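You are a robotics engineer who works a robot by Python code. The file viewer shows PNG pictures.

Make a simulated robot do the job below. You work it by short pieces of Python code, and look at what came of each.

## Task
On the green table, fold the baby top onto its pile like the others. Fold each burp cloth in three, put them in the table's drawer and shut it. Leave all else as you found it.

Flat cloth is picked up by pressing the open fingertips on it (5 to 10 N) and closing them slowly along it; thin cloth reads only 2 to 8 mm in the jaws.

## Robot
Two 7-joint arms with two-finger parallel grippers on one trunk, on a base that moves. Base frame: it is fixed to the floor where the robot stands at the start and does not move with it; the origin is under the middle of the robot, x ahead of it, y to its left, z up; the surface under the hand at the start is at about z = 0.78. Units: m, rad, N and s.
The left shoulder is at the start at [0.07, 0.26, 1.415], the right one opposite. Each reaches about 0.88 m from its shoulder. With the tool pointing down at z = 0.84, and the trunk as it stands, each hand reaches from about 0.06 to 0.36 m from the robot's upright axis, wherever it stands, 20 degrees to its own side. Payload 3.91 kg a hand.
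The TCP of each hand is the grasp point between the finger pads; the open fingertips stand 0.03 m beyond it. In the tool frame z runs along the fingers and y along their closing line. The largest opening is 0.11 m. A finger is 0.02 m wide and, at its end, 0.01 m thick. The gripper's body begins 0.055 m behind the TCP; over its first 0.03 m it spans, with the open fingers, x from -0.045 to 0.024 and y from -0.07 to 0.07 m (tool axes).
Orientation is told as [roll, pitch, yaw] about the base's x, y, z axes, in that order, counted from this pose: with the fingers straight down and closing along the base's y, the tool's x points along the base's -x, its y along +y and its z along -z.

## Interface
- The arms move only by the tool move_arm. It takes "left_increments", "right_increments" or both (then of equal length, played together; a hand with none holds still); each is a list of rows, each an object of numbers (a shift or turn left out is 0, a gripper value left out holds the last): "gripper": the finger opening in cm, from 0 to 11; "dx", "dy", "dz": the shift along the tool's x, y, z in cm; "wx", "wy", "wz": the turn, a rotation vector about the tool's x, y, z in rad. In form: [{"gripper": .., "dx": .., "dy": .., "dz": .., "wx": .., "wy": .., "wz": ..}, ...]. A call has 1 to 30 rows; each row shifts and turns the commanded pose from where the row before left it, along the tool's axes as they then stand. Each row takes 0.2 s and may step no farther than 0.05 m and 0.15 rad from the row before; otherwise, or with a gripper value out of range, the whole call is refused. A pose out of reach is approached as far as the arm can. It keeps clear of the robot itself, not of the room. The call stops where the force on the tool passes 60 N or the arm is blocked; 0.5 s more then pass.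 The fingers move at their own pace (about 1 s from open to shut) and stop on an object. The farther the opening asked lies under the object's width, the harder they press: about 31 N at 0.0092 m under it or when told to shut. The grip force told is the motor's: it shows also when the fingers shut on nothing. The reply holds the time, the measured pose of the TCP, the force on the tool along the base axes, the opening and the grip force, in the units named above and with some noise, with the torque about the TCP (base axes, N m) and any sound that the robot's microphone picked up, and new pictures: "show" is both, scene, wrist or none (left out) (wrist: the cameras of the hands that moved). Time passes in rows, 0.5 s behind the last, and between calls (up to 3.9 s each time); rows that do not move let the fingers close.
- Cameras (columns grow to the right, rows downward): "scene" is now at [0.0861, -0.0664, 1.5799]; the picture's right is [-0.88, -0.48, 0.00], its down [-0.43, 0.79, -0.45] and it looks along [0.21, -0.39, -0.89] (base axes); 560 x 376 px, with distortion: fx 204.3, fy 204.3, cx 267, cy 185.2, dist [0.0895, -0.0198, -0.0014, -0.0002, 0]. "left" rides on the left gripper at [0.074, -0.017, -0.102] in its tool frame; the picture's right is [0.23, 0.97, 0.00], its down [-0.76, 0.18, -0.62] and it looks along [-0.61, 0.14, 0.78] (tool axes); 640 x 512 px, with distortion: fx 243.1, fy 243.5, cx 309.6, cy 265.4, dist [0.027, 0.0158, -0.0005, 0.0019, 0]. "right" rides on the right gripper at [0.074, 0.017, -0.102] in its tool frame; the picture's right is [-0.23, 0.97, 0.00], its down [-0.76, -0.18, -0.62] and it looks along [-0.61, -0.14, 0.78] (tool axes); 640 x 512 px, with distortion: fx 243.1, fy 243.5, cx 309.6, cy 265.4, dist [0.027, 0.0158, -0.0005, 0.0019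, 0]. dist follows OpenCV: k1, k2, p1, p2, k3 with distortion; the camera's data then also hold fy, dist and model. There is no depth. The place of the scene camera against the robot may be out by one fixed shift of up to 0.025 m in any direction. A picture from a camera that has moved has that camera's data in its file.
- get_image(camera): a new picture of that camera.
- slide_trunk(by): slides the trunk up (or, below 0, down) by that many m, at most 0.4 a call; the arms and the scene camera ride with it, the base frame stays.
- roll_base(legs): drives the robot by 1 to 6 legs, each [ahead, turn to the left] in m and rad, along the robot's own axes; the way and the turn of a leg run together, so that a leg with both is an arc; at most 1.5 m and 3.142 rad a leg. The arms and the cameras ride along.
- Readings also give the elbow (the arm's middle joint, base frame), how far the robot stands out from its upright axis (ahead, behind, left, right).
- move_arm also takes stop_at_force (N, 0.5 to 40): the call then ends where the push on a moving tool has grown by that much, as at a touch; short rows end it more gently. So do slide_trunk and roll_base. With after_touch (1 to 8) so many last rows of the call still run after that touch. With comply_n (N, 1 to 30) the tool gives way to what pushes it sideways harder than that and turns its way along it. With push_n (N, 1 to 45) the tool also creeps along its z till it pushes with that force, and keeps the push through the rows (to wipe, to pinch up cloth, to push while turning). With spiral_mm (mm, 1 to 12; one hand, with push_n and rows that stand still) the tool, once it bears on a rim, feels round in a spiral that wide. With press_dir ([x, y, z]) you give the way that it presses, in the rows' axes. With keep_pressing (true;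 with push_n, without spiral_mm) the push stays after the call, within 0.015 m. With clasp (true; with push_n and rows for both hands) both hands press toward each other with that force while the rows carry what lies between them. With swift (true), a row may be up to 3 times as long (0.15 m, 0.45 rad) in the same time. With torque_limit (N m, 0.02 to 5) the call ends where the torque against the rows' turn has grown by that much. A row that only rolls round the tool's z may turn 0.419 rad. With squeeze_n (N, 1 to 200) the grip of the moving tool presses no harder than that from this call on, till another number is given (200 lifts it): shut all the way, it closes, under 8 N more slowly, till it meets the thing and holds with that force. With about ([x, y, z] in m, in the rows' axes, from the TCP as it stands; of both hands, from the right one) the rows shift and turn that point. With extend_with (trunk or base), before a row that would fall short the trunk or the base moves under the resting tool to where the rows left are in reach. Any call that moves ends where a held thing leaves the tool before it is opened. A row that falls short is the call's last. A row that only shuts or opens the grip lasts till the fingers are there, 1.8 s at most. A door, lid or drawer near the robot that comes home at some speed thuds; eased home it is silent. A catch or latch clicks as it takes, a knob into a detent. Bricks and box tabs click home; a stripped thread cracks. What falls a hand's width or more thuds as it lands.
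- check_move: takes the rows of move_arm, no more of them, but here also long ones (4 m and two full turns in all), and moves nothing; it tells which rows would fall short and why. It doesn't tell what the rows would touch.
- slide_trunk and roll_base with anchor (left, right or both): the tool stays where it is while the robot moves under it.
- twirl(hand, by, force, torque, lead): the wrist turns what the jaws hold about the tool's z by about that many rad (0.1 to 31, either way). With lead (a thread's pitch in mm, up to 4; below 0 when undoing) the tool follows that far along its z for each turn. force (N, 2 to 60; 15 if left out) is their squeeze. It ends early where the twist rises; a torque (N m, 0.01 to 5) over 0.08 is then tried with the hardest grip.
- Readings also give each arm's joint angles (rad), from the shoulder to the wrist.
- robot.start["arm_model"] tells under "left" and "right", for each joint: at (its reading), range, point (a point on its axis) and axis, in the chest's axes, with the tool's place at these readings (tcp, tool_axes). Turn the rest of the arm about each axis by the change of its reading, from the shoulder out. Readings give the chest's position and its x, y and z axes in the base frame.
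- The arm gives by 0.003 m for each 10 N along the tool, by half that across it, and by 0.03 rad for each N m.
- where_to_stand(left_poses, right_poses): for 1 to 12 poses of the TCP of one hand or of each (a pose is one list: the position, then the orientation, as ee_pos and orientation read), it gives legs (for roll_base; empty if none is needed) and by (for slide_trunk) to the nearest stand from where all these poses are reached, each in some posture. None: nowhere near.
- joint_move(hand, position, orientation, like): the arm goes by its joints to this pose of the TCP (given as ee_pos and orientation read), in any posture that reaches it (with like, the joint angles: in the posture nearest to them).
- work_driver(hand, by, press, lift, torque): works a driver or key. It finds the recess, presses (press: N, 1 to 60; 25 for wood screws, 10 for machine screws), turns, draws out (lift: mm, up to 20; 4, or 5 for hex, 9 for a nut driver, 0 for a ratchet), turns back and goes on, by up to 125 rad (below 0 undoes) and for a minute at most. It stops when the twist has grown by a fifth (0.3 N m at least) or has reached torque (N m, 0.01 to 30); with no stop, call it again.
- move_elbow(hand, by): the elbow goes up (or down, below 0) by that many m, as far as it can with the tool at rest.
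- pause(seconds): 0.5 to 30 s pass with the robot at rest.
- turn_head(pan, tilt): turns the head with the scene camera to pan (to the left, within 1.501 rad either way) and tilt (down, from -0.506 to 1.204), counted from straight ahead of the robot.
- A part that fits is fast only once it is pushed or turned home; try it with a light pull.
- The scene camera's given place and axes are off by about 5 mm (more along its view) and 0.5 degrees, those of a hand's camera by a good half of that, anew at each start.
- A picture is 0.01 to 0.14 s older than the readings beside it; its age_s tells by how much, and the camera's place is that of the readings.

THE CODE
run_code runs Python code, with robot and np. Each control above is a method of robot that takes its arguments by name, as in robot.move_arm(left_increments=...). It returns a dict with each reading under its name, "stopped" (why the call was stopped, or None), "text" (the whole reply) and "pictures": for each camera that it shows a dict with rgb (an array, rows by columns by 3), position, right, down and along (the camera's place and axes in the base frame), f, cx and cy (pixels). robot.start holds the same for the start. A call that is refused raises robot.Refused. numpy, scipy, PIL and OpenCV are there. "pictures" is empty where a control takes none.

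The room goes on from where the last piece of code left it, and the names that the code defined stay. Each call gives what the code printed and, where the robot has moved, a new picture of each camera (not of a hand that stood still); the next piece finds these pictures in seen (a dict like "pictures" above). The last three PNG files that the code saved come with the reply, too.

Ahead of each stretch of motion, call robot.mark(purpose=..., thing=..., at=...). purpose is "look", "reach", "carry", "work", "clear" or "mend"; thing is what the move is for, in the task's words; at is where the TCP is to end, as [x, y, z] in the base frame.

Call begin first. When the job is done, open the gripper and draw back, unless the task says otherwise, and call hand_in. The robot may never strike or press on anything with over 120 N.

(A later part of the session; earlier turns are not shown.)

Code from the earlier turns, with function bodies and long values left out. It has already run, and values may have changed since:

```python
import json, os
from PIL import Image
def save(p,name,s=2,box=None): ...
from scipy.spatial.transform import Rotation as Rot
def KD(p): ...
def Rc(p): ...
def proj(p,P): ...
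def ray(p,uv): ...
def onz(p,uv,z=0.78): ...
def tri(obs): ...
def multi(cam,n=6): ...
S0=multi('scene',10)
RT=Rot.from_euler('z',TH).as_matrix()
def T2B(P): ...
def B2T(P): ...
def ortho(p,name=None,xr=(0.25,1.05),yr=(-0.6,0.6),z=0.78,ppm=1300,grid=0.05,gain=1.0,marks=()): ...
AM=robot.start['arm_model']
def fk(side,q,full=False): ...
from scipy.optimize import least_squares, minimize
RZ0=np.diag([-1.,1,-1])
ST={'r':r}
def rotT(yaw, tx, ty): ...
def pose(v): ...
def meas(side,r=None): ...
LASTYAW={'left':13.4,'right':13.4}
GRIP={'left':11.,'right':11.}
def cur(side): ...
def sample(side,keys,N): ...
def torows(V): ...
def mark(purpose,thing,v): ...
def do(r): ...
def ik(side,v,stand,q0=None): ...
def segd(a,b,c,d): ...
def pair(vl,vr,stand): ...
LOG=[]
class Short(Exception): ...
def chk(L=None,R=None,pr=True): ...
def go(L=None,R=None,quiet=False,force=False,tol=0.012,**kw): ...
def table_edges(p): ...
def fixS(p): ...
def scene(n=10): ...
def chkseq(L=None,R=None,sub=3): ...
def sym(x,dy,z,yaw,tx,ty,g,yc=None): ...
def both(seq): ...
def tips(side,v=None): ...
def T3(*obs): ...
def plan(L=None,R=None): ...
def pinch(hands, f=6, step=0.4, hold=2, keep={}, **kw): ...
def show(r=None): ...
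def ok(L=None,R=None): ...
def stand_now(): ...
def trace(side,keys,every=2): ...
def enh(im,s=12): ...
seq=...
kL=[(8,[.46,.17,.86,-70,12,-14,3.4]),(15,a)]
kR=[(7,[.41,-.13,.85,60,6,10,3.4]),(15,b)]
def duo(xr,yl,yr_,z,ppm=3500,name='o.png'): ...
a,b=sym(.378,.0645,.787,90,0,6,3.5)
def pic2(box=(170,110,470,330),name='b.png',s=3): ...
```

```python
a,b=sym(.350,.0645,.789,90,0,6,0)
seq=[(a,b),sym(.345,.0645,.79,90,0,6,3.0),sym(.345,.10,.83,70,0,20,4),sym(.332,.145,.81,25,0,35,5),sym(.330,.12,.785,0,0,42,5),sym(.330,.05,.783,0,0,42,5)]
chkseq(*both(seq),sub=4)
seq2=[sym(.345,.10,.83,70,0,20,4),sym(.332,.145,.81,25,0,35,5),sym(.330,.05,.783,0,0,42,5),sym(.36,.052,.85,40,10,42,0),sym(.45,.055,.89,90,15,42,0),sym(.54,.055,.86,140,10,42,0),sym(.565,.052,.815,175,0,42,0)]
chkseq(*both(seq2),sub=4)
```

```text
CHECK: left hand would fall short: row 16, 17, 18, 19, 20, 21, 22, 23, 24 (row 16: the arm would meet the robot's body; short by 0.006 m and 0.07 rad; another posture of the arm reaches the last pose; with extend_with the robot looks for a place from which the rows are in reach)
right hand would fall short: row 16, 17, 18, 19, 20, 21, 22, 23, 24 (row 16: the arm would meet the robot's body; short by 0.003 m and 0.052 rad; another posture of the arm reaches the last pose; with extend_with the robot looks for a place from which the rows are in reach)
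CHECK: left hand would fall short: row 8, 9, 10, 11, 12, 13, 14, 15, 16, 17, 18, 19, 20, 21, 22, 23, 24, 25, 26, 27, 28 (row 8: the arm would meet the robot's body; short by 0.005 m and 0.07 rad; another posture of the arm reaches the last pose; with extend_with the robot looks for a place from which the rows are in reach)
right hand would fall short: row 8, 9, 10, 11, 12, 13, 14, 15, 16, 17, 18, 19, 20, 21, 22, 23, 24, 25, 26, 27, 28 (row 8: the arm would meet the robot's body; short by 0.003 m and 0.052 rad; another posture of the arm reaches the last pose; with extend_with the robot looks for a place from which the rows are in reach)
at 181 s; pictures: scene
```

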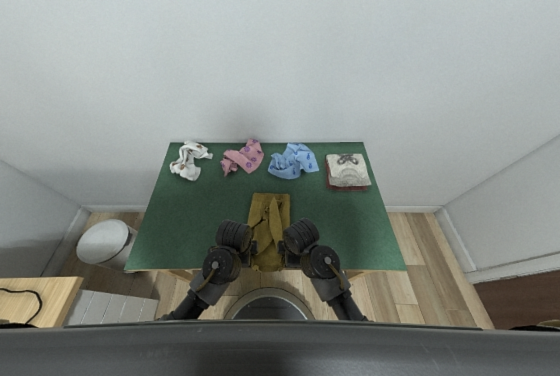

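```python
def trace(side,keys,every=2,stand=None,q=None,V=None):
    if V is None: V=plan(**{side[0].upper():keys})[1][side]
    q=np.array(ST['r'][side+'_joint angles'] if q is None else q); x0,y0,h,zc=stand or stand_now()
    Rb=RT@Rot.from_euler('z',h,degrees=True).as_matrix(); o=T2B([x0,y0,zc]); lo,hi=np.array(AM[side]['range']).T
    for i,v in enumerate(V):
        p,R=pose(v); p=Rb.T@(p-o); R=Rb.T@R; q0=q.copy()
        def f(q):
            t,A=fk(side,q); return np.r_[(t-p)*10,Rot.from_matrix(A@R.T).as_rotvec()*2,0.01*(q-q0),0.05*min(q[1]-0.05,0)]
        s=least_squares(f,np.clip(q,lo+1e-3,hi-1e-3),bounds=(lo,hi)); q=s.x
        if i%every==0: print(i,v[:3].round(2).tolist(),v[3:6].round(0).tolist(),q.round(2).tolist(),'elb',B2T(Rb@fk(side,q,True)[2][3]+o).round(2).tolist(),'err %.3f'%(np.linalg.norm(s.fun[:6])/10))
def lin(side,P,sub=4):
    P=[cur(side)]+[np.r_[np.array(v,float)[:6],0] for v in P]
    return [P[0]]+[a+(b-a)*j/sub for a,b in zip(P[:-1],P[1:]) for j in range(1,sub+1)]
for st in [None,(-0.03,0.009,0,1.30)]:
    print(st); trace('left',None,4,st,V=lin('left',both(seq2)[0]))
```

```text
None
0 [0.39, 0.08, 0.79] [-90.0, 0.0, -6.0] [-0.11, 0.03, -0.65, 1.87, 0.38, -1.71, -1.3] elb [0.13, 0.26, 0.98] err 0.000
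4 [0.34, 0.11, 0.83] [-70.0, 0.0, -20.0] [-0.27, 0.04, -0.54, 2.14, 0.94, -1.82, -1.61] elb [0.07, 0.27, 0.98] err 0.000
8 [0.33, 0.16, 0.81] [-25.0, 0.0, -35.0] [-0.29, -0.3, 0.14, 2.04, 0.94, -2.01, -1.57] elb [0.07, 0.16, 1.0] err 0.000
12 [0.33, 0.06, 0.78] [0.0, 0.0, -42.0] [-0.24, -0.37, -0.01, 1.8, 1.47, -1.94, -1.54] elb [0.1, 0.13, 1.01] err 0.000
16 [0.36, 0.07, 0.85] [-40.0, 10.0, -42.0] [-0.28, -0.31, -0.17, 2.08, 1.47, -1.95, -2.07] elb [0.08, 0.15, 1.0] err 0.000
20 [0.45, 0.07, 0.89] [-90.0, 15.0, -42.0] [-0.07, -0.25, -0.22, 2.04, 1.47, -1.98, -2.79] elb [0.15, 0.17, 0.99] err 0.000
24 [0.54, 0.07, 0.86] [-140.0, 10.0, -42.0] [0.14, -0.4, 0.06, 1.76, 0.6, -1.86, -3.0] elb [0.23, 0.12, 1.02] err 0.042
28 [0.56, 0.07, 0.82] [-175.0, 0.0, -42.0] [0.52, -0.4, 1.07, 1.06, -1.47, -1.73, -2.33] elb [0.34, 0.15, 1.05] err 0.009
(-0.03, 0.009, 0, 1.3)
0 [0.39, 0.08, 0.79] [-90.0, 0.0, -6.0] [0.18, -0.03, -0.61, 1.74, 0.56, -1.89, -1.49] elb [0.13, 0.24, 0.93] err 0.000
4 [0.34, 0.11, 0.83] [-70.0, 0.0, -20.0] [-0.05, -0.27, -0.07, 2.06, 0.17, -2.01, -1.32] elb [0.05, 0.17, 0.94] err 0.001
8 [0.33, 0.16, 0.81] [-25.0, 0.0, -35.0] [-0.04, -0.4, 0.28, 2.02, 0.44, -2.01, -1.13] elb [0.05, 0.13, 0.95] err 0.018
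12 [0.33, 0.06, 0.78] [0.0, 0.0, -42.0] [-0.03, -0.35, -0.02, 1.81, 1.09, -2.01, -1.04] elb [0.06, 0.14, 0.94] err 0.000
16 [0.36, 0.07, 0.85] [-40.0, 10.0, -42.0] [-0.03, -0.35, -0.07, 2.04, 1.01, -2.01, -1.6] elb [0.06, 0.14, 0.95] err 0.000
20 [0.45, 0.07, 0.89] [-90.0, 15.0, -42.0] [0.21, -0.34, -0.04, 1.9, 1.08, -2.01, -2.48] elb [0.14, 0.14, 0.96] err 0.000
24 [0.54, 0.07, 0.86] [-140.0, 10.0, -42.0] [0.47, -0.4, 0.23, 1.49, 0.56, -1.88, -3.0] elb [0.23, 0.13, 1.0] err 0.031
28 [0.56, 0.07, 0.82] [-175.0, 0.0, -42.0] [0.75, -0.07, 0.38, 0.63, -1.41, -1.16, -1.92] elb [0.32, 0.26, 1.04] err 0.000
at 181 s; pictures: none, as the robot has not moved
```

```python
for s,P in zip(('left','right'),both(seq2)):
    V=lin(s,P)[4:]
    sg=1
    trace(s,None,4,None,q=[0.2,0.7,-1.2,2.0,-0.3,-1.3,0.0],V=V)
```

```text
0 [0.34, 0.11, 0.83] [-70.0, 0.0, -20.0] [0.59, 0.6, -1.36, 2.13, -1.19, -0.78, 1.48] elb [0.34, 0.46, 1.09] err 0.000
4 [0.33, 0.16, 0.81] [-25.0, 0.0, -35.0] [0.28, 0.87, -1.16, 2.05, -0.72, -0.44, 1.62] elb [0.23, 0.54, 1.11] err 0.000
8 [0.33, 0.06, 0.78] [0.0, 0.0, -42.0] [0.21, 0.64, -1.14, 1.89, -0.65, -0.44, 1.93] elb [0.23, 0.47, 1.05] err 0.000
12 [0.36, 0.07, 0.85] [-40.0, 10.0, -42.0] [0.26, 0.72, -1.17, 2.12, -0.54, -0.61, 1.26] elb [0.24, 0.5, 1.07] err 0.000
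16 [0.45, 0.07, 0.89] [-90.0, 15.0, -42.0] [0.5, 0.71, -1.19, 2.09, -0.62, -0.56, 0.55] elb [0.3, 0.5, 1.09] err 0.000
20 [0.54, 0.07, 0.86] [-140.0, 10.0, -42.0] [0.73, 0.62, -1.31, 1.71, -0.67, -0.26, -0.28] elb [0.37, 0.46, 1.12] err 0.000
24 [0.56, 0.07, 0.82] [-175.0, 0.0, -42.0] [0.87, 0.49, -1.48, 1.36, -0.7, 0.05, -0.87] elb [0.42, 0.42, 1.13] err 0.000
0 [0.34, -0.09, 0.83] [70.0, 0.0, 20.0] [0.59, 0.57, -1.36, 2.12, -1.21, -0.79, 1.5] elb [0.34, -0.43, 1.08] err 0.000
4 [0.33, -0.13, 0.81] [25.0, 0.0, 35.0] [0.28, 0.85, -1.16, 2.05, -0.73, -0.47, 1.64] elb [0.24, -0.51, 1.1] err 0.000
8 [0.33, -0.04, 0.78] [0.0, 0.0, 42.0] [0.21, 0.62, -1.13, 1.88, -0.66, -0.46, 1.93] elb [0.23, -0.45, 1.04] err 0.000
12 [0.36, -0.04, 0.85] [40.0, 10.0, 42.0] [0.26, 0.69, -1.17, 2.12, -0.54, -0.63, 1.26] elb [0.24, -0.47, 1.06] err 0.000
16 [0.45, -0.04, 0.89] [90.0, 15.0, 42.0] [0.5, 0.69, -1.19, 2.08, -0.62, -0.58, 0.55] elb [0.31, -0.47, 1.09] err 0.000
20 [0.54, -0.04, 0.86] [140.0, 10.0, 42.0] [0.74, 0.6, -1.31, 1.71, -0.67, -0.27, -0.27] elb [0.38, -0.44, 1.12] err 0.000
24 [0.56, -0.04, 0.82] [175.0, 0.0, 42.0] [0.87, 0.47, -1.49, 1.35, -0.69, 0.04, -0.86] elb [0.42, -0.39, 1.13] err 0.000
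at 181 s; pictures: none, as the robot has not moved
```

```python
print(B2T(onz(fixS(S0),[[89,283]],0.9)),B2T(onz(fixS(S0),[[89,283]],0.75)))
a,b=sym(.352,.0645,.789,90,0,6,0)
mark('work','baby top',a); go([(6,a)],[(6,b)],quiet=True)
s1=sym(.350,.0645,.791,90,0,6,2.6); s2=sym(.352,.07,.815,88,0,8,3.2); s3=sym(.36,.105,.835,72,0,18,4.5)
mark('reach','baby top',s3[0]); go([(2,s1[0]),(5,s2[0]),(9,s3[0])],[(2,s1[1]),(5,s2[1]),(9,s3[1])])
S=scene(); ortho(S,'o.png',xr=(0.26,0.68),yr=(-0.2,0.25),ppm=2500,gain=1.3,z=0.79,grid=0.025)
```

```text
[[0.30335988 0.53912001 0.9       ]] [[0.34107791 0.65118863 0.75      ]]
t 186.1 stopped: None | base [0.0791, -0.0091, -0.233] chest z 1.3568
  left tip [0.36, 0.12, 0.835] ang [-72.0, -0.0, -18.0] w 0.0433 gf 0.1 F [0.2, -0.4, -0.2] q [-0.3, -0.06, -0.37, 2.15, 0.55, -1.82, -1.46] elb [0.07, 0.24, 0.99]
  right tip [0.359, -0.09, 0.835] ang [72.0, 0.0, 18.0] w 0.0433 gf 0.0 F [-0.1, 0.5, -0.6] q [-0.32, -0.12, -0.31, 2.14, 0.41, -1.8, -1.4] elb [0.06, -0.19, 0.99]
at 186 s; pictures: scene, right, left, o.png
```

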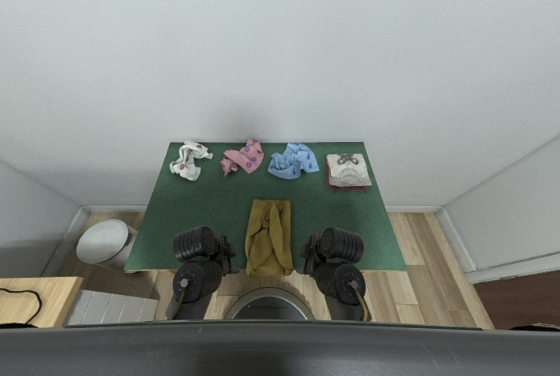

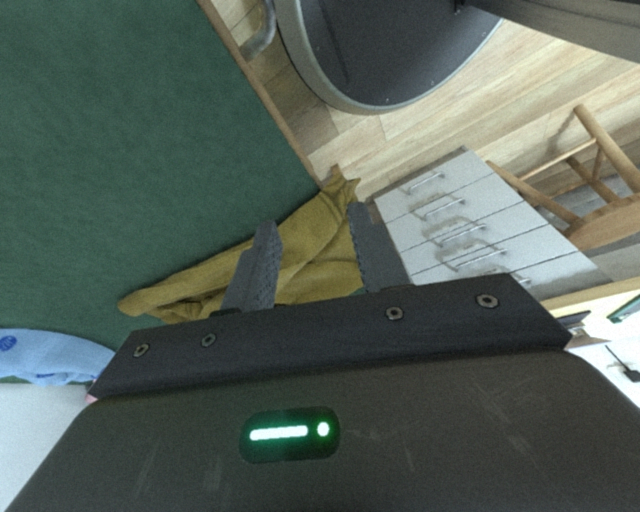

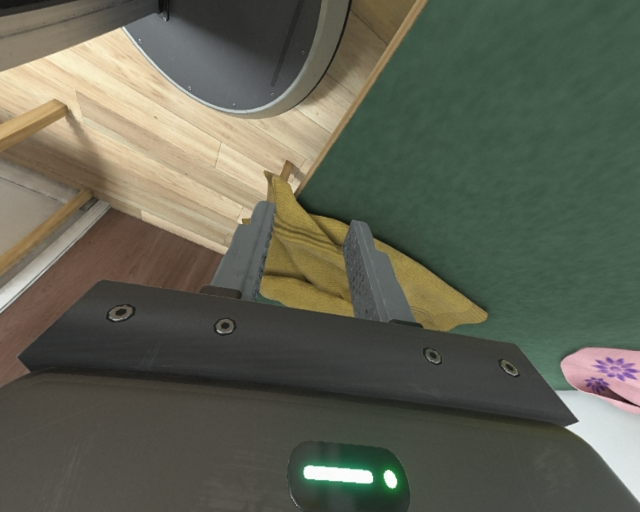

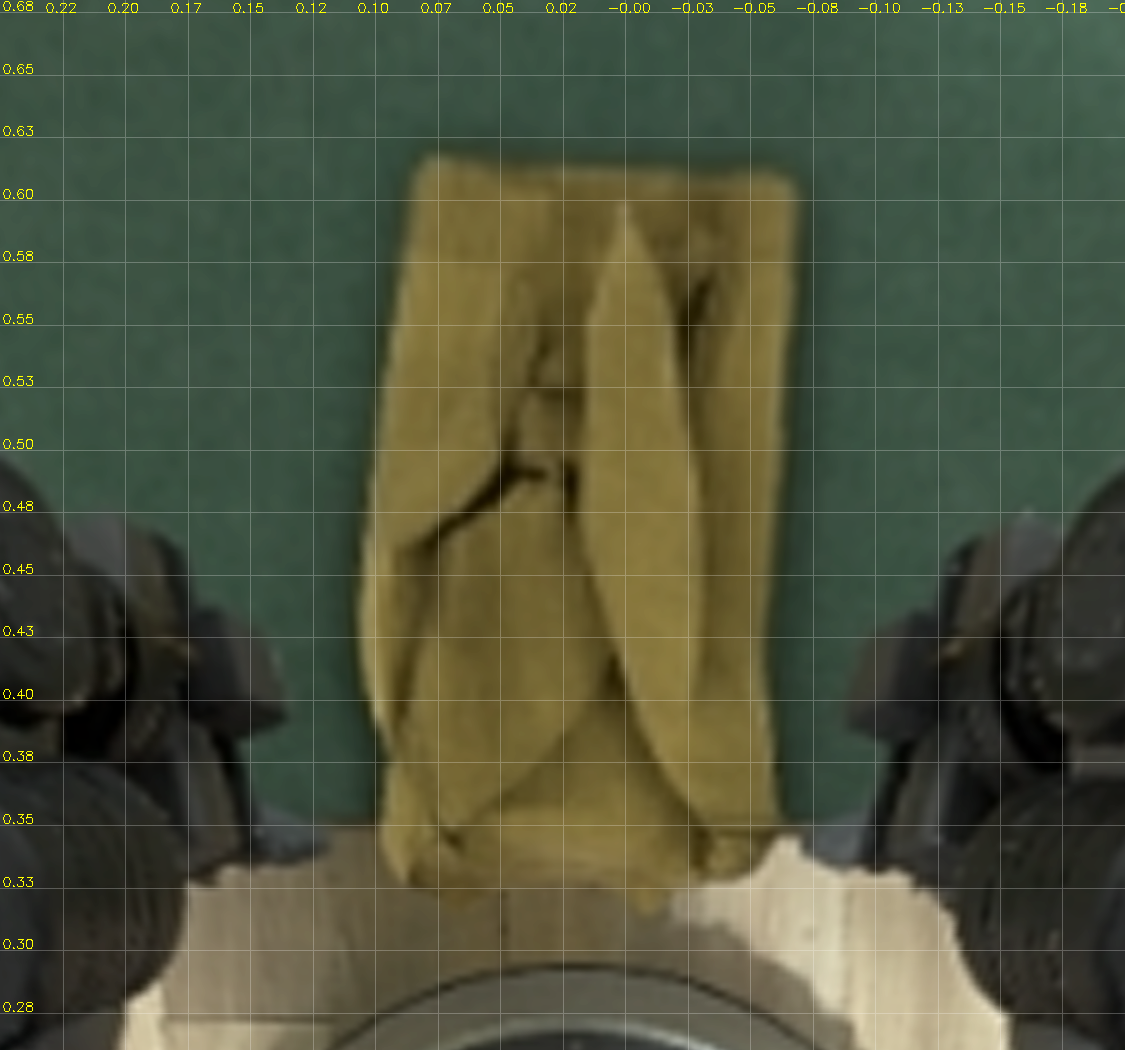

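```python
r=robot.move_elbow(hand='left',by=0.07); do(r)
r=robot.move_elbow(hand='right',by=0.07); do(r)
L1,R1=pic2((170,130,470,330))
```

```text
t 187.0 stopped: None | base [0.0791, -0.0091, -0.233] chest z 1.3571
  left tip [0.361, 0.12, 0.835] ang [-72.0, -0.0, -18.0] w 0.0433 gf 0.0 F [-0.0, -0.3, -0.3] q [-0.33, -0.15, -0.25, 2.15, 0.35, -1.82, -1.42] elb [0.06, 0.21, 0.99]
  right tip [0.36, -0.09, 0.834] ang [72.0, 0.0, 18.0] w 0.0433 gf 0.0 F [-0.1, 0.4, -0.3] q [-0.32, -0.12, -0.31, 2.14, 0.41, -1.8, -1.4] elb [0.06, -0.19, 0.99]
  >> left hand out of reach, approached as far as the arm can: row 1
t 187.5 stopped: None | base [0.0791, -0.0091, -0.233] chest z 1.3571
  left tip [0.361, 0.12, 0.835] ang [-72.0, -0.0, -18.0] w 0.0433 gf 0.1 F [-0.1, -0.3, -0.1] q [-0.33, -0.15, -0.25, 2.15, 0.35, -1.82, -1.42] elb [0.06, 0.21, 0.99]
  right tip [0.36, -0.091, 0.834] ang [72.0, 0.0, 18.0] w 0.0433 gf 0.1 F [-0.1, 0.2, -0.4] q [-0.32, -0.12, -0.31, 2.14, 0.41, -1.8, -1.4] elb [0.06, -0.19, 0.99]
  >> right hand out of reach, approached as far as the arm can: row 1
at 188 s; pictures: scene, b.png
```

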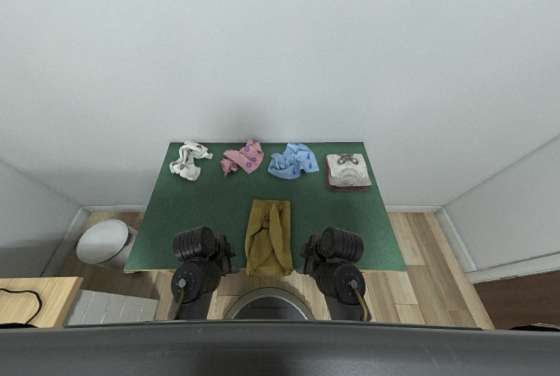

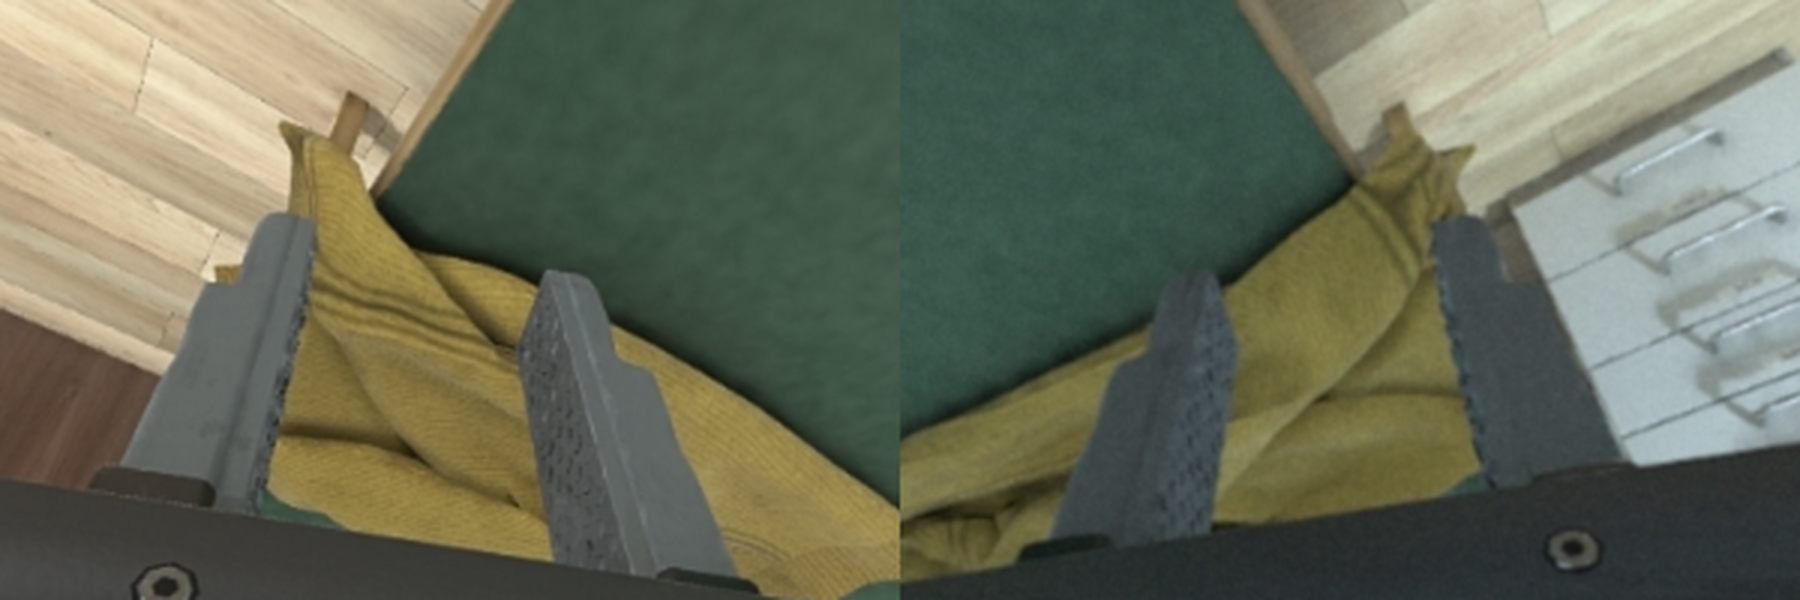

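```python
def ik_near(side,v,q0,stand=None,w=0.01):
    x0,y0,h,zc=stand or stand_now(); Rb=RT@Rot.from_euler('z',h,degrees=True).as_matrix(); o=T2B([x0,y0,zc]); lo,hi=np.array(AM[side]['range']).T
    p,R=pose(np.array(v,float)); p=Rb.T@(p-o); R=Rb.T@R; q0=np.array(q0,float)
    def f(q):
        t,A=fk(side,q); return np.r_[(t-p)*10,Rot.from_matrix(A@R.T).as_rotvec()*2,w*(q-q0)]
    s=least_squares(f,np.clip(q0,lo+1e-3,hi-1e-3),bounds=(lo,hi)); return s.x,np.linalg.norm(s.fun[:6])/10
def jpath(side,q1,n=8):
    q0=np.array(ST['r'][side+'_joint angles']); x0,y0,h,zc=stand_now(); Rb=RT@Rot.from_euler('z',h,degrees=True).as_matrix(); o=T2B([x0,y0,zc])
    for a in np.linspace(0,1,n+1):
        t,A,pts=fk(side,q0+a*(q1-q0),True); print('  tip',B2T(Rb@(t+0.03*A[:,2])+o).round(3),'z',B2T(Rb@A[:,2]).round(2),'elb',B2T(Rb@pts[3]+o).round(2))
pre=sym(.335,.135,.85,20,0,36,5)
QL={}
for s,v in zip(('left','right'),pre):
    q,e=ik_near(s,v,[0.1,0.7,-1.0,2.1,-0.2,-0.6,1.0]); QL[s]=q; print(s,q.round(2),e); jpath(s,q)
```

```text
left [ 0.33  0.88 -1.13  2.17 -0.82 -0.47  1.85] 1.4106542494043731e-05
  tip [0.358 0.12  0.835] z [-0.   -0.3  -0.95] elb [0.06 0.21 0.99]
  tip [0.422 0.128 0.85 ] z [ 0.22 -0.2  -0.95] elb [0.08 0.25 0.98]
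  tip [0.471 0.12  0.873] z [ 0.42 -0.19 -0.89] elb [0.11 0.3  0.98]
  tip [0.498 0.1   0.895] z [ 0.55 -0.26 -0.8 ] elb [0.14 0.34 0.98]
  tip [0.5   0.078 0.907] z [ 0.59 -0.38 -0.72] elb [0.17 0.39 1.  ]
  tip [0.48  0.064 0.905] z [ 0.53 -0.5  -0.68] elb [0.2  0.43 1.02]
  tip [0.442 0.069 0.89 ] z [ 0.4  -0.59 -0.7 ] elb [0.22 0.47 1.04]
  tip [0.392 0.097 0.868] z [ 0.21 -0.62 -0.75] elb [0.24 0.51 1.08]
  tip [0.335 0.15  0.85 ] z [-0.   -0.59 -0.81] elb [0.25 0.54 1.11]
right [ 0.33  0.86 -1.14  2.17 -0.82 -0.5   1.87] 1.473005891072174e-05
  tip [ 0.358 -0.09   0.834] z [ 0.    0.31 -0.95] elb [ 0.06 -0.19  0.99]
  tip [ 0.419 -0.098  0.848] z [ 0.22  0.21 -0.95] elb [ 0.09 -0.24  0.98]
  tip [ 0.466 -0.09   0.871] z [ 0.41  0.2  -0.89] elb [ 0.12 -0.28  0.98]
  tip [ 0.492 -0.071  0.892] z [ 0.54  0.27 -0.8 ] elb [ 0.15 -0.32  0.98]
  tip [ 0.494 -0.05   0.904] z [ 0.57  0.38 -0.72] elb [ 0.17 -0.37  1.  ]
  tip [ 0.475 -0.037  0.903] z [ 0.52  0.51 -0.69] elb [ 0.2  -0.41  1.02]
  tip [ 0.438 -0.041  0.889] z [ 0.39  0.6  -0.7 ] elb [ 0.22 -0.45  1.04]
  tip [ 0.389 -0.069  0.868] z [ 0.21  0.63 -0.75] elb [ 0.24 -0.48  1.07]
  tip [ 0.335 -0.121  0.85 ] z [ 0.    0.59 -0.81] elb [ 0.25 -0.52  1.11]
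at 188 s; pictures: none, as the robot has not moved
```

```python
def jmove(side,v,like):
    p,R=pose(np.array(v[:6],float)); e=Rot.from_matrix(R@RZ0).as_euler('xyz')
    r=robot.joint_move(hand=side,position=[float(x) for x in p],orientation=[float(x) for x in e],like=[float(x) for x in like]); LOG.append(r['text']); LASTYAW[side]=v[3]; do(r)
    if np.linalg.norm(cur(side)[:3]-np.array(v[:3]))>0.012: raise Short('joint move off')
pre=[[.333,.128,.848,-8,0,-42],[.333,-.093,.848,8,0,42]]
for s,v in zip(('left','right'),pre):
    q,e=ik_near(s,v,[0.1,0.6,-1.0,2.1,-0.2,-0.6,1.0]); print(q.round(2))
    mark('reach','baby top',v); jmove(s,v,q)
L1,R1=pic2((140,80,500,330),s=2.5)
```

```text
[ 0.25  0.85 -1.08  2.12 -0.74 -0.39  1.96]
t 191.7 stopped: None | base [0.0791, -0.0091, -0.233] chest z 1.3576
  left tip [0.333, 0.128, 0.848] ang [-8.0, -0.0, -42.0] w 0.0433 gf 0.0 F [0.8, -0.2, -0.3] q [0.25, 0.86, -1.08, 2.12, -0.74, -0.39, 1.95] elb [0.23, 0.54, 1.1]
  right tip [0.36, -0.091, 0.834] ang [72.0, 0.0, 18.0] w 0.0433 gf 0.0 F [-0.2, 0.5, -0.6] q [-0.32, -0.12, -0.31, 2.14, 0.41, -1.8, -1.4] elb [0.06, -0.19, 0.99]
[ 0.26  0.82 -1.09  2.12 -0.75 -0.43  1.97]
t 195.8 stopped: None | base [0.0791, -0.0091, -0.233] chest z 1.3577
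  left tip [0.333, 0.128, 0.848] ang [-8.0, -0.0, -42.0] w 0.0433 gf 0.1 F [0.6, -0.2, -0.4] q [0.24, 0.86, -1.08, 2.12, -0.74, -0.39, 1.95] elb [0.23, 0.54, 1.1]
  right tip [0.333, -0.093, 0.847] ang [8.0, -0.0, 42.0] w 0.0433 gf 0.1 F [0.2, 0.7, -0.5] q [0.26, 0.82, -1.09, 2.12, -0.75, -0.43, 1.97] elb [0.24, -0.51, 1.09]
at 196 s; pictures: scene, right, left, b.png
```

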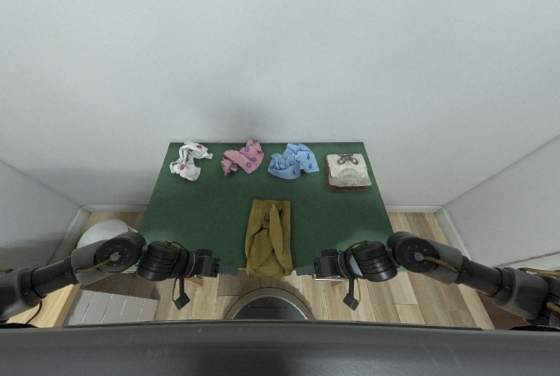

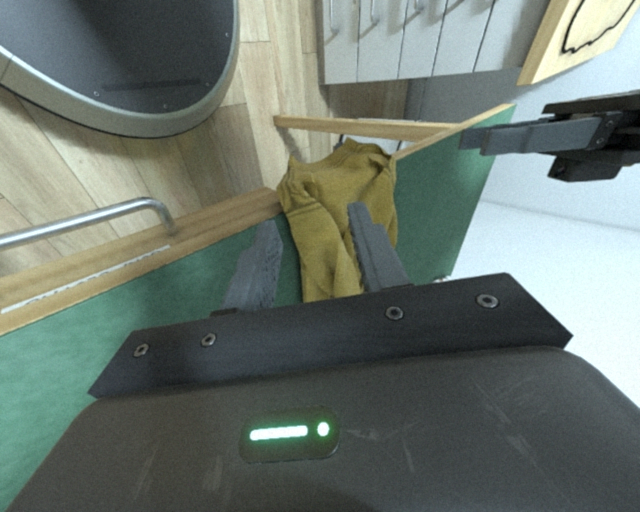

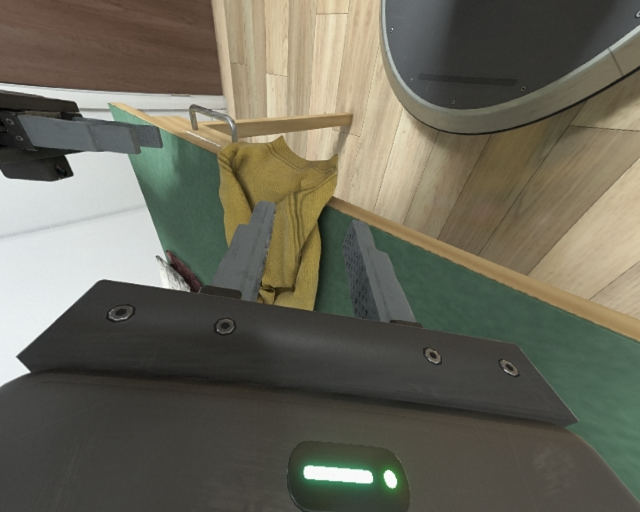

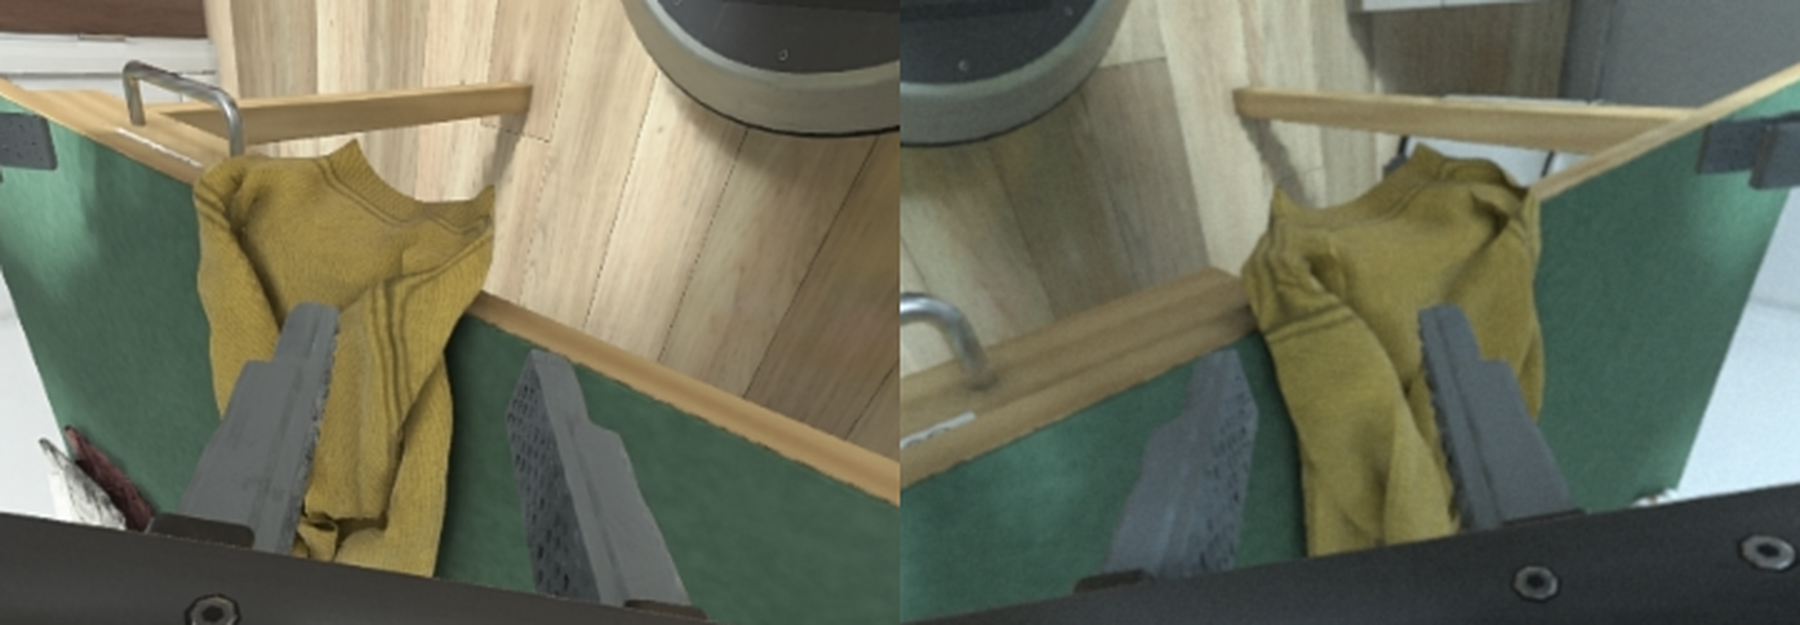

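```python
print('R collar pt',T3((L1,(282.4,135.2)),(R1,(290.8,154))))
print('L collar pt',T3((L1,(337.6,154.4)),(R1,(348,137.2))))
print('R tip seam',T3((L1,(224,164)),(R1,(308,206))))
print('L corner',T3((L1,(335,172)),(R1,(388,153))))
print('L tip seam',T3((L1,(291,195)),(R1,(379,172))))
Lh,Rh=L1,R1
R2=multi('right',8); im=Image.fromarray(R2['rgb'][190:340,0:300]).rotate(180).resize((1500,750),Image.LANCZOS); im.save('a.png')
```

```text
R collar pt (array([ 0.32 , -0.017,  0.735]), [[-0.3, 1.5], [-0.5, -1.6]])
L collar pt (array([0.321, 0.066, 0.739]), [[-0.6, 1.9], [-0.3, -1.6]])
R tip seam (array([ 0.349, -0.049,  0.795]), [[-0.0, -0.1], [0.0, 0.1]])
L corner (array([0.332, 0.09 , 0.777]), [[-4.4, 10.8], [-1.5, -8.6]])
L tip seam (array([0.35 , 0.057, 0.792]), [[-0.1, 0.3], [-0.1, -0.2]])
at 196 s; pictures: a.png
```

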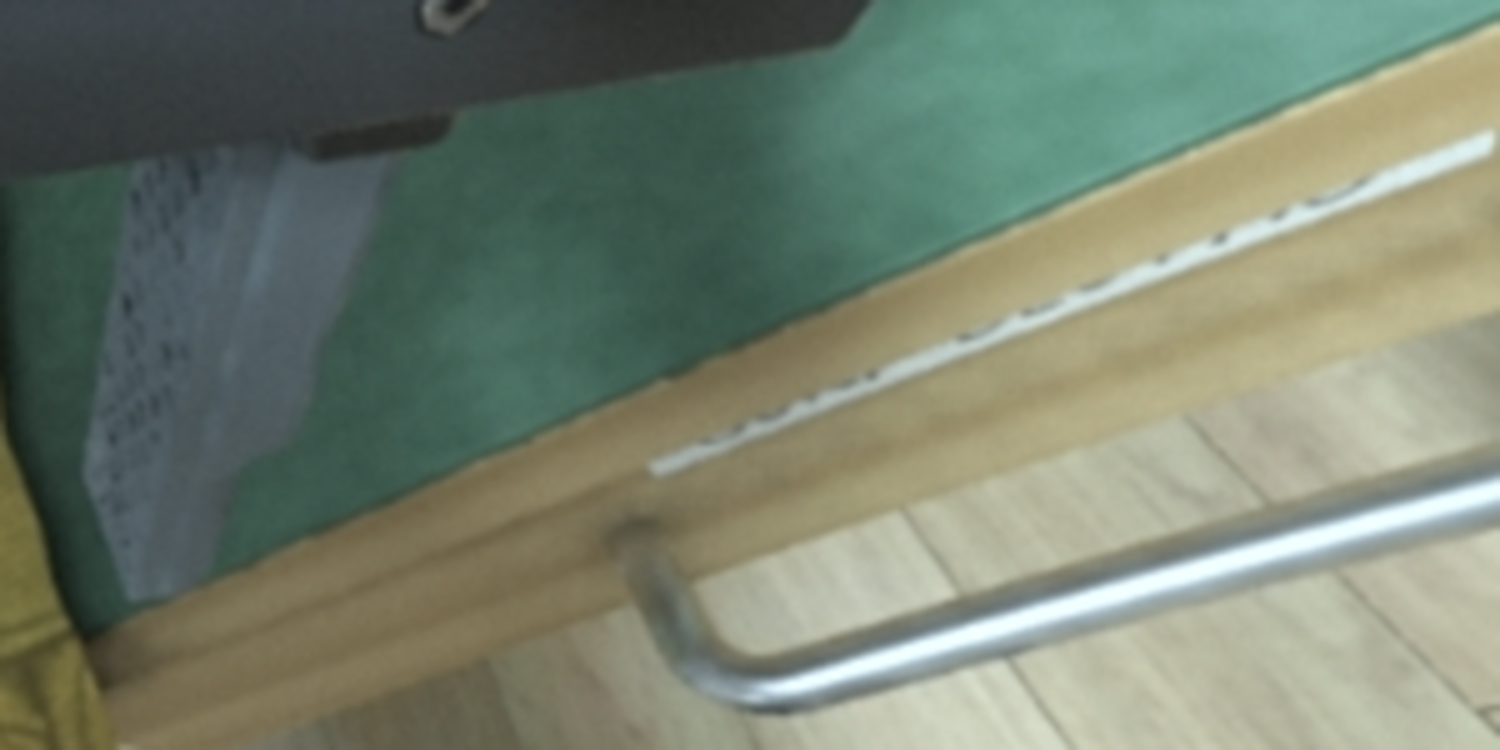

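```python
a=[.336,.060,.766,0,0,-36,5.5]; b=[.336,-.024,.766,0,0,36,5.5]
kL=[(5,[.336,.098,.795,-2,0,-37,5.5]),(10,a)]; kR=[(5,[.336,-.062,.795,2,0,37,5.5]),(10,b)]
mark('reach','baby top',a); go(kL,kR,stop_at_force=8)
L1,R1=pic2((140,80,500,330),s=2.5)
```

```text
t 200.7 stopped: None | base [0.0791, -0.0091, -0.233] chest z 1.3577
  left tip [0.336, 0.06, 0.766] ang [0.0, -0.0, -36.0] w 0.0543 gf 0.0 F [0.5, -0.1, -0.4] q [0.23, 0.58, -1.14, 1.85, -0.71, -0.56, 1.97] elb [0.24, 0.45, 1.04]
  right tip [0.336, -0.024, 0.766] ang [-0.0, 0.0, 36.0] w 0.0543 gf 0.0 F [0.1, 0.5, -0.4] q [0.24, 0.54, -1.15, 1.84, -0.71, -0.59, 1.98] elb [0.24, -0.42, 1.03]
at 201 s; pictures: scene, right, left, b.png
```

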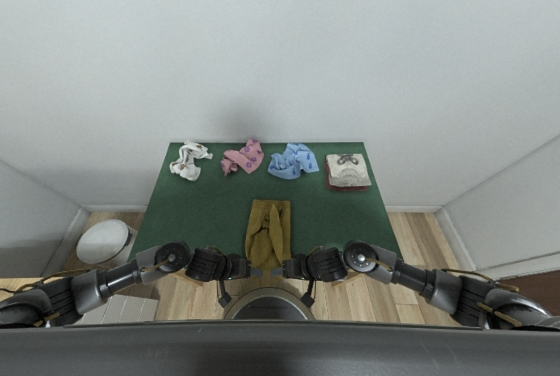

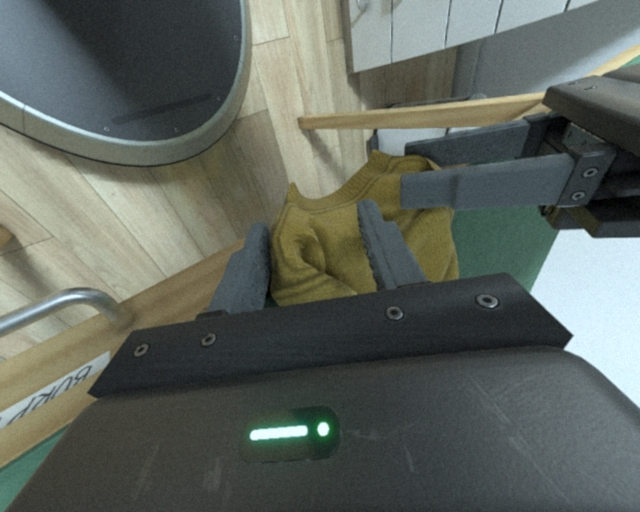

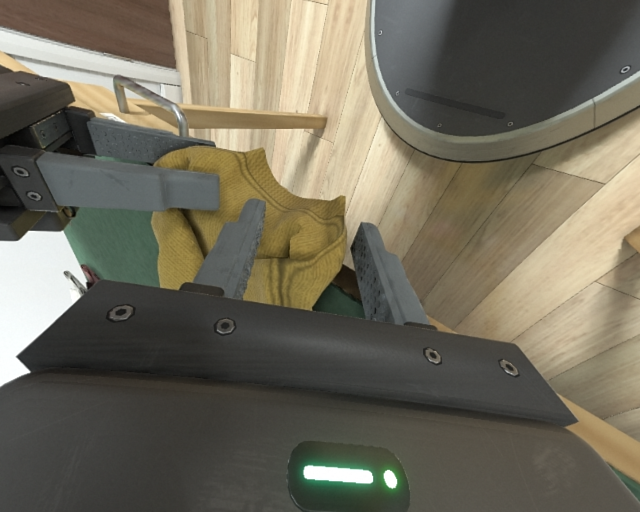

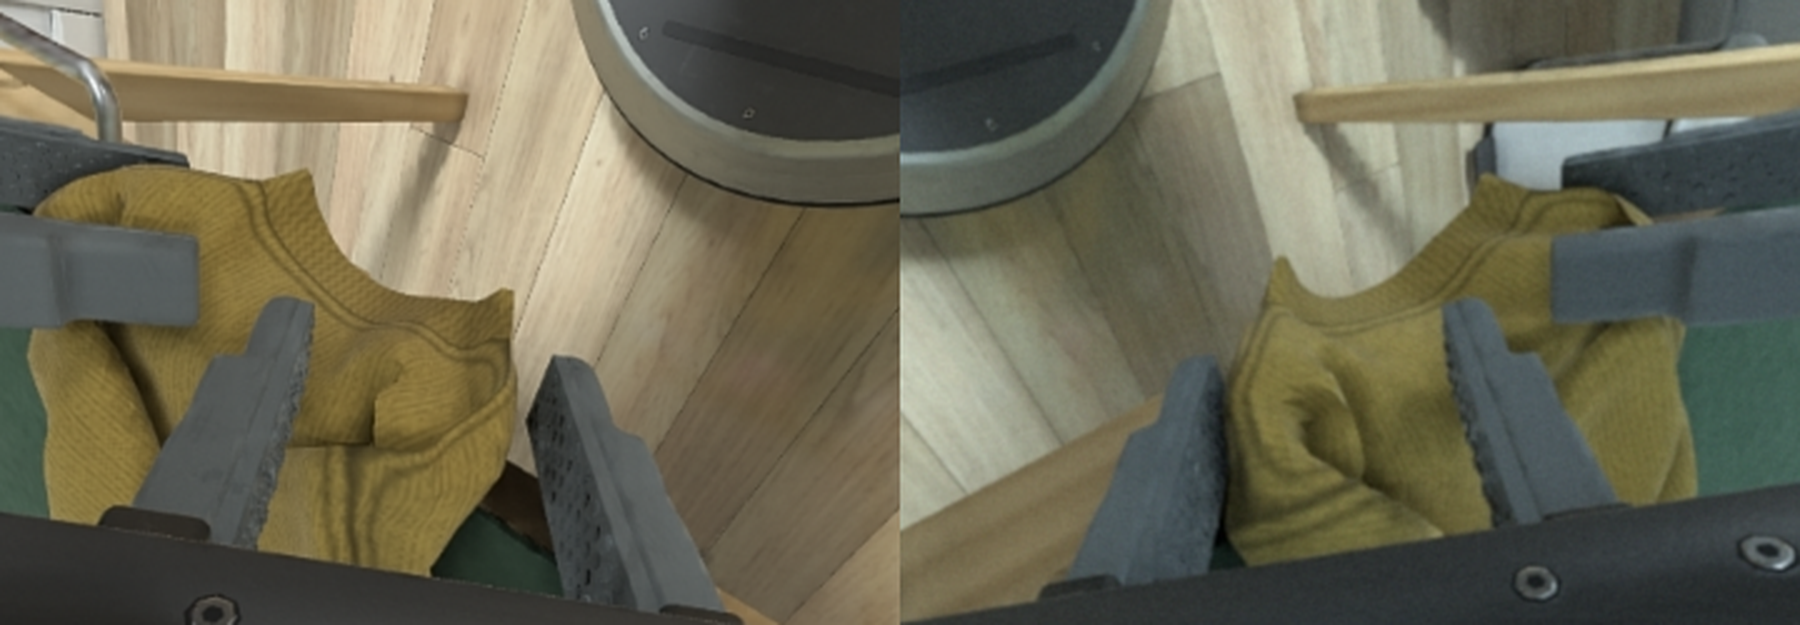

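```python
a=[.335,.063,.772,-15,0,-36,1.35]; b=[.335,-.027,.772,15,0,36,1.35]
mark('work','baby top',a)
out,Vs=plan([(5,a)],[(5,b)])
for s in ('left','right'):
    rw=out[s+'_increments']
    for i,x in enumerate(rw): x['gripper']=round(5.5-(5.5-1.4)*(i+1)/len(rw),2)
    rw+= [dict(gripper=0)]*2
r=robot.move_arm(**out); GRIP.update(left=0.,right=0.); LASTYAW.update(left=-15,right=15); do(r)
L1,R1=pic2((140,80,500,330),s=2.5)
```

```text
t 207.5 stopped: None | base [0.0791, -0.0091, -0.233] chest z 1.3579
  left tip [0.334, 0.064, 0.772] ang [-15.0, 0.0, -36.0] w 0.0048 gf 4.9 F [0.7, -0.2, -0.3] q [0.25, 0.6, -1.18, 1.88, -0.69, -0.56, 1.74] elb [0.24, 0.46, 1.04]
  right tip [0.334, -0.027, 0.772] ang [15.0, 0.0, 36.0] w 0.0033 gf 30.8 F [-0.4, 0.9, 0.4] q [0.28, 0.56, -1.22, 1.87, -0.68, -0.58, 1.75] elb [0.25, -0.43, 1.04]
at 208 s; pictures: scene, right, left, b.png
```

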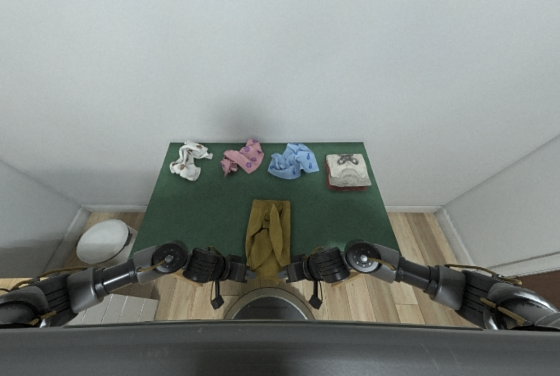

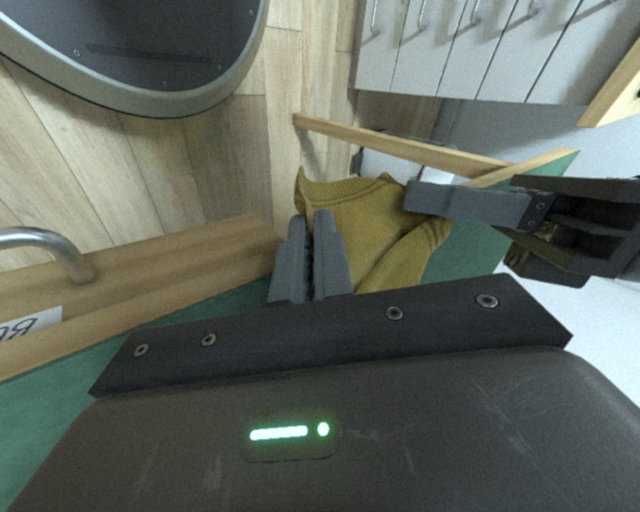

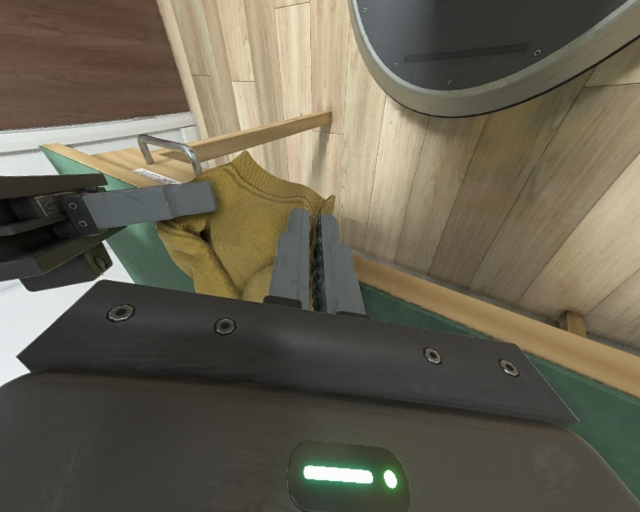

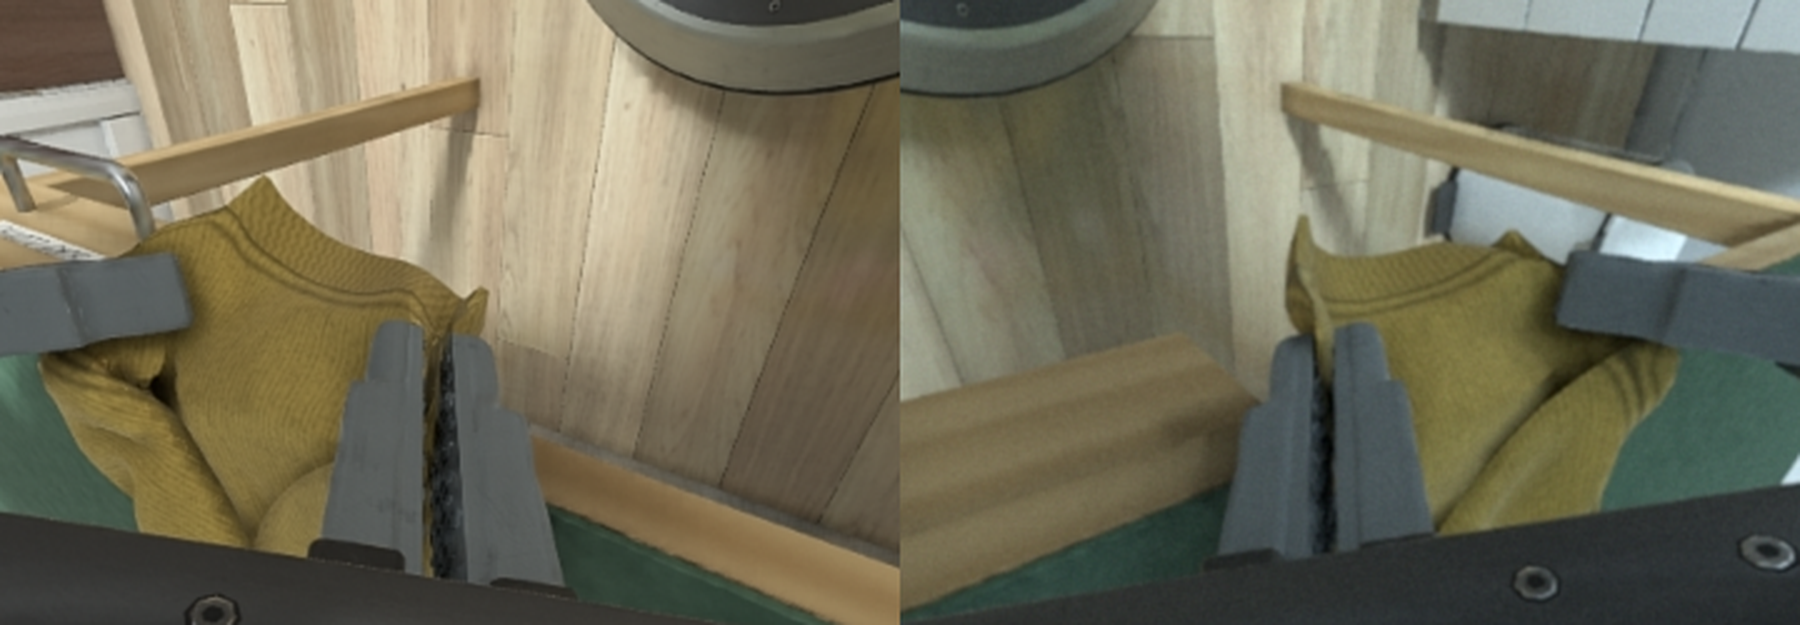

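```python
seq=[(5,sym(.338,.046,.818,38,0,38,0,.018)),(10,sym(.385,.047,.868,68,4,40,0,.015)),(15,sym(.452,.047,.885,103,5,42,0,.010)),(21,sym(.522,.047,.858,145,3,42,0,.005)),(27,sym(.557,.047,.815,174,0,42,0,.003))]
kL=[(t,s[0]) for t,s in seq]; kR=[(t,s[1]) for t,s in seq]
mark('work','baby top',kL[-1][1]); go(kL,kR)
L1,R1=pic2((100,40,540,330),s=2)
S=scene(); ortho(S,'o.png',xr=(0.35,0.70),yr=(-0.2,0.2),ppm=2500,gain=1.3,z=0.80,grid=0.025)
```

```text
t 213.4 stopped: None | base [0.0791, -0.0091, -0.233] chest z 1.3565
  left tip [0.558, 0.049, 0.816] ang [-174.0, -0.0, -42.0] w 0.0045 gf 4.5 F [0.4, -0.4, 0.0] q [0.84, 0.47, -1.45, 1.39, -0.71, 0.0, -0.85] elb [0.42, 0.41, 1.13]
  right tip [0.558, -0.044, 0.814] ang [173.0, 0.0, 42.0] w 0.0031 gf 31.2 F [-0.5, 1.2, 0.5] q [0.86, 0.49, -1.48, 1.39, -0.7, 0.02, -0.83] elb [0.42, -0.4, 1.13]
at 215 s; pictures: scene, right, left, b.png, o.png
```

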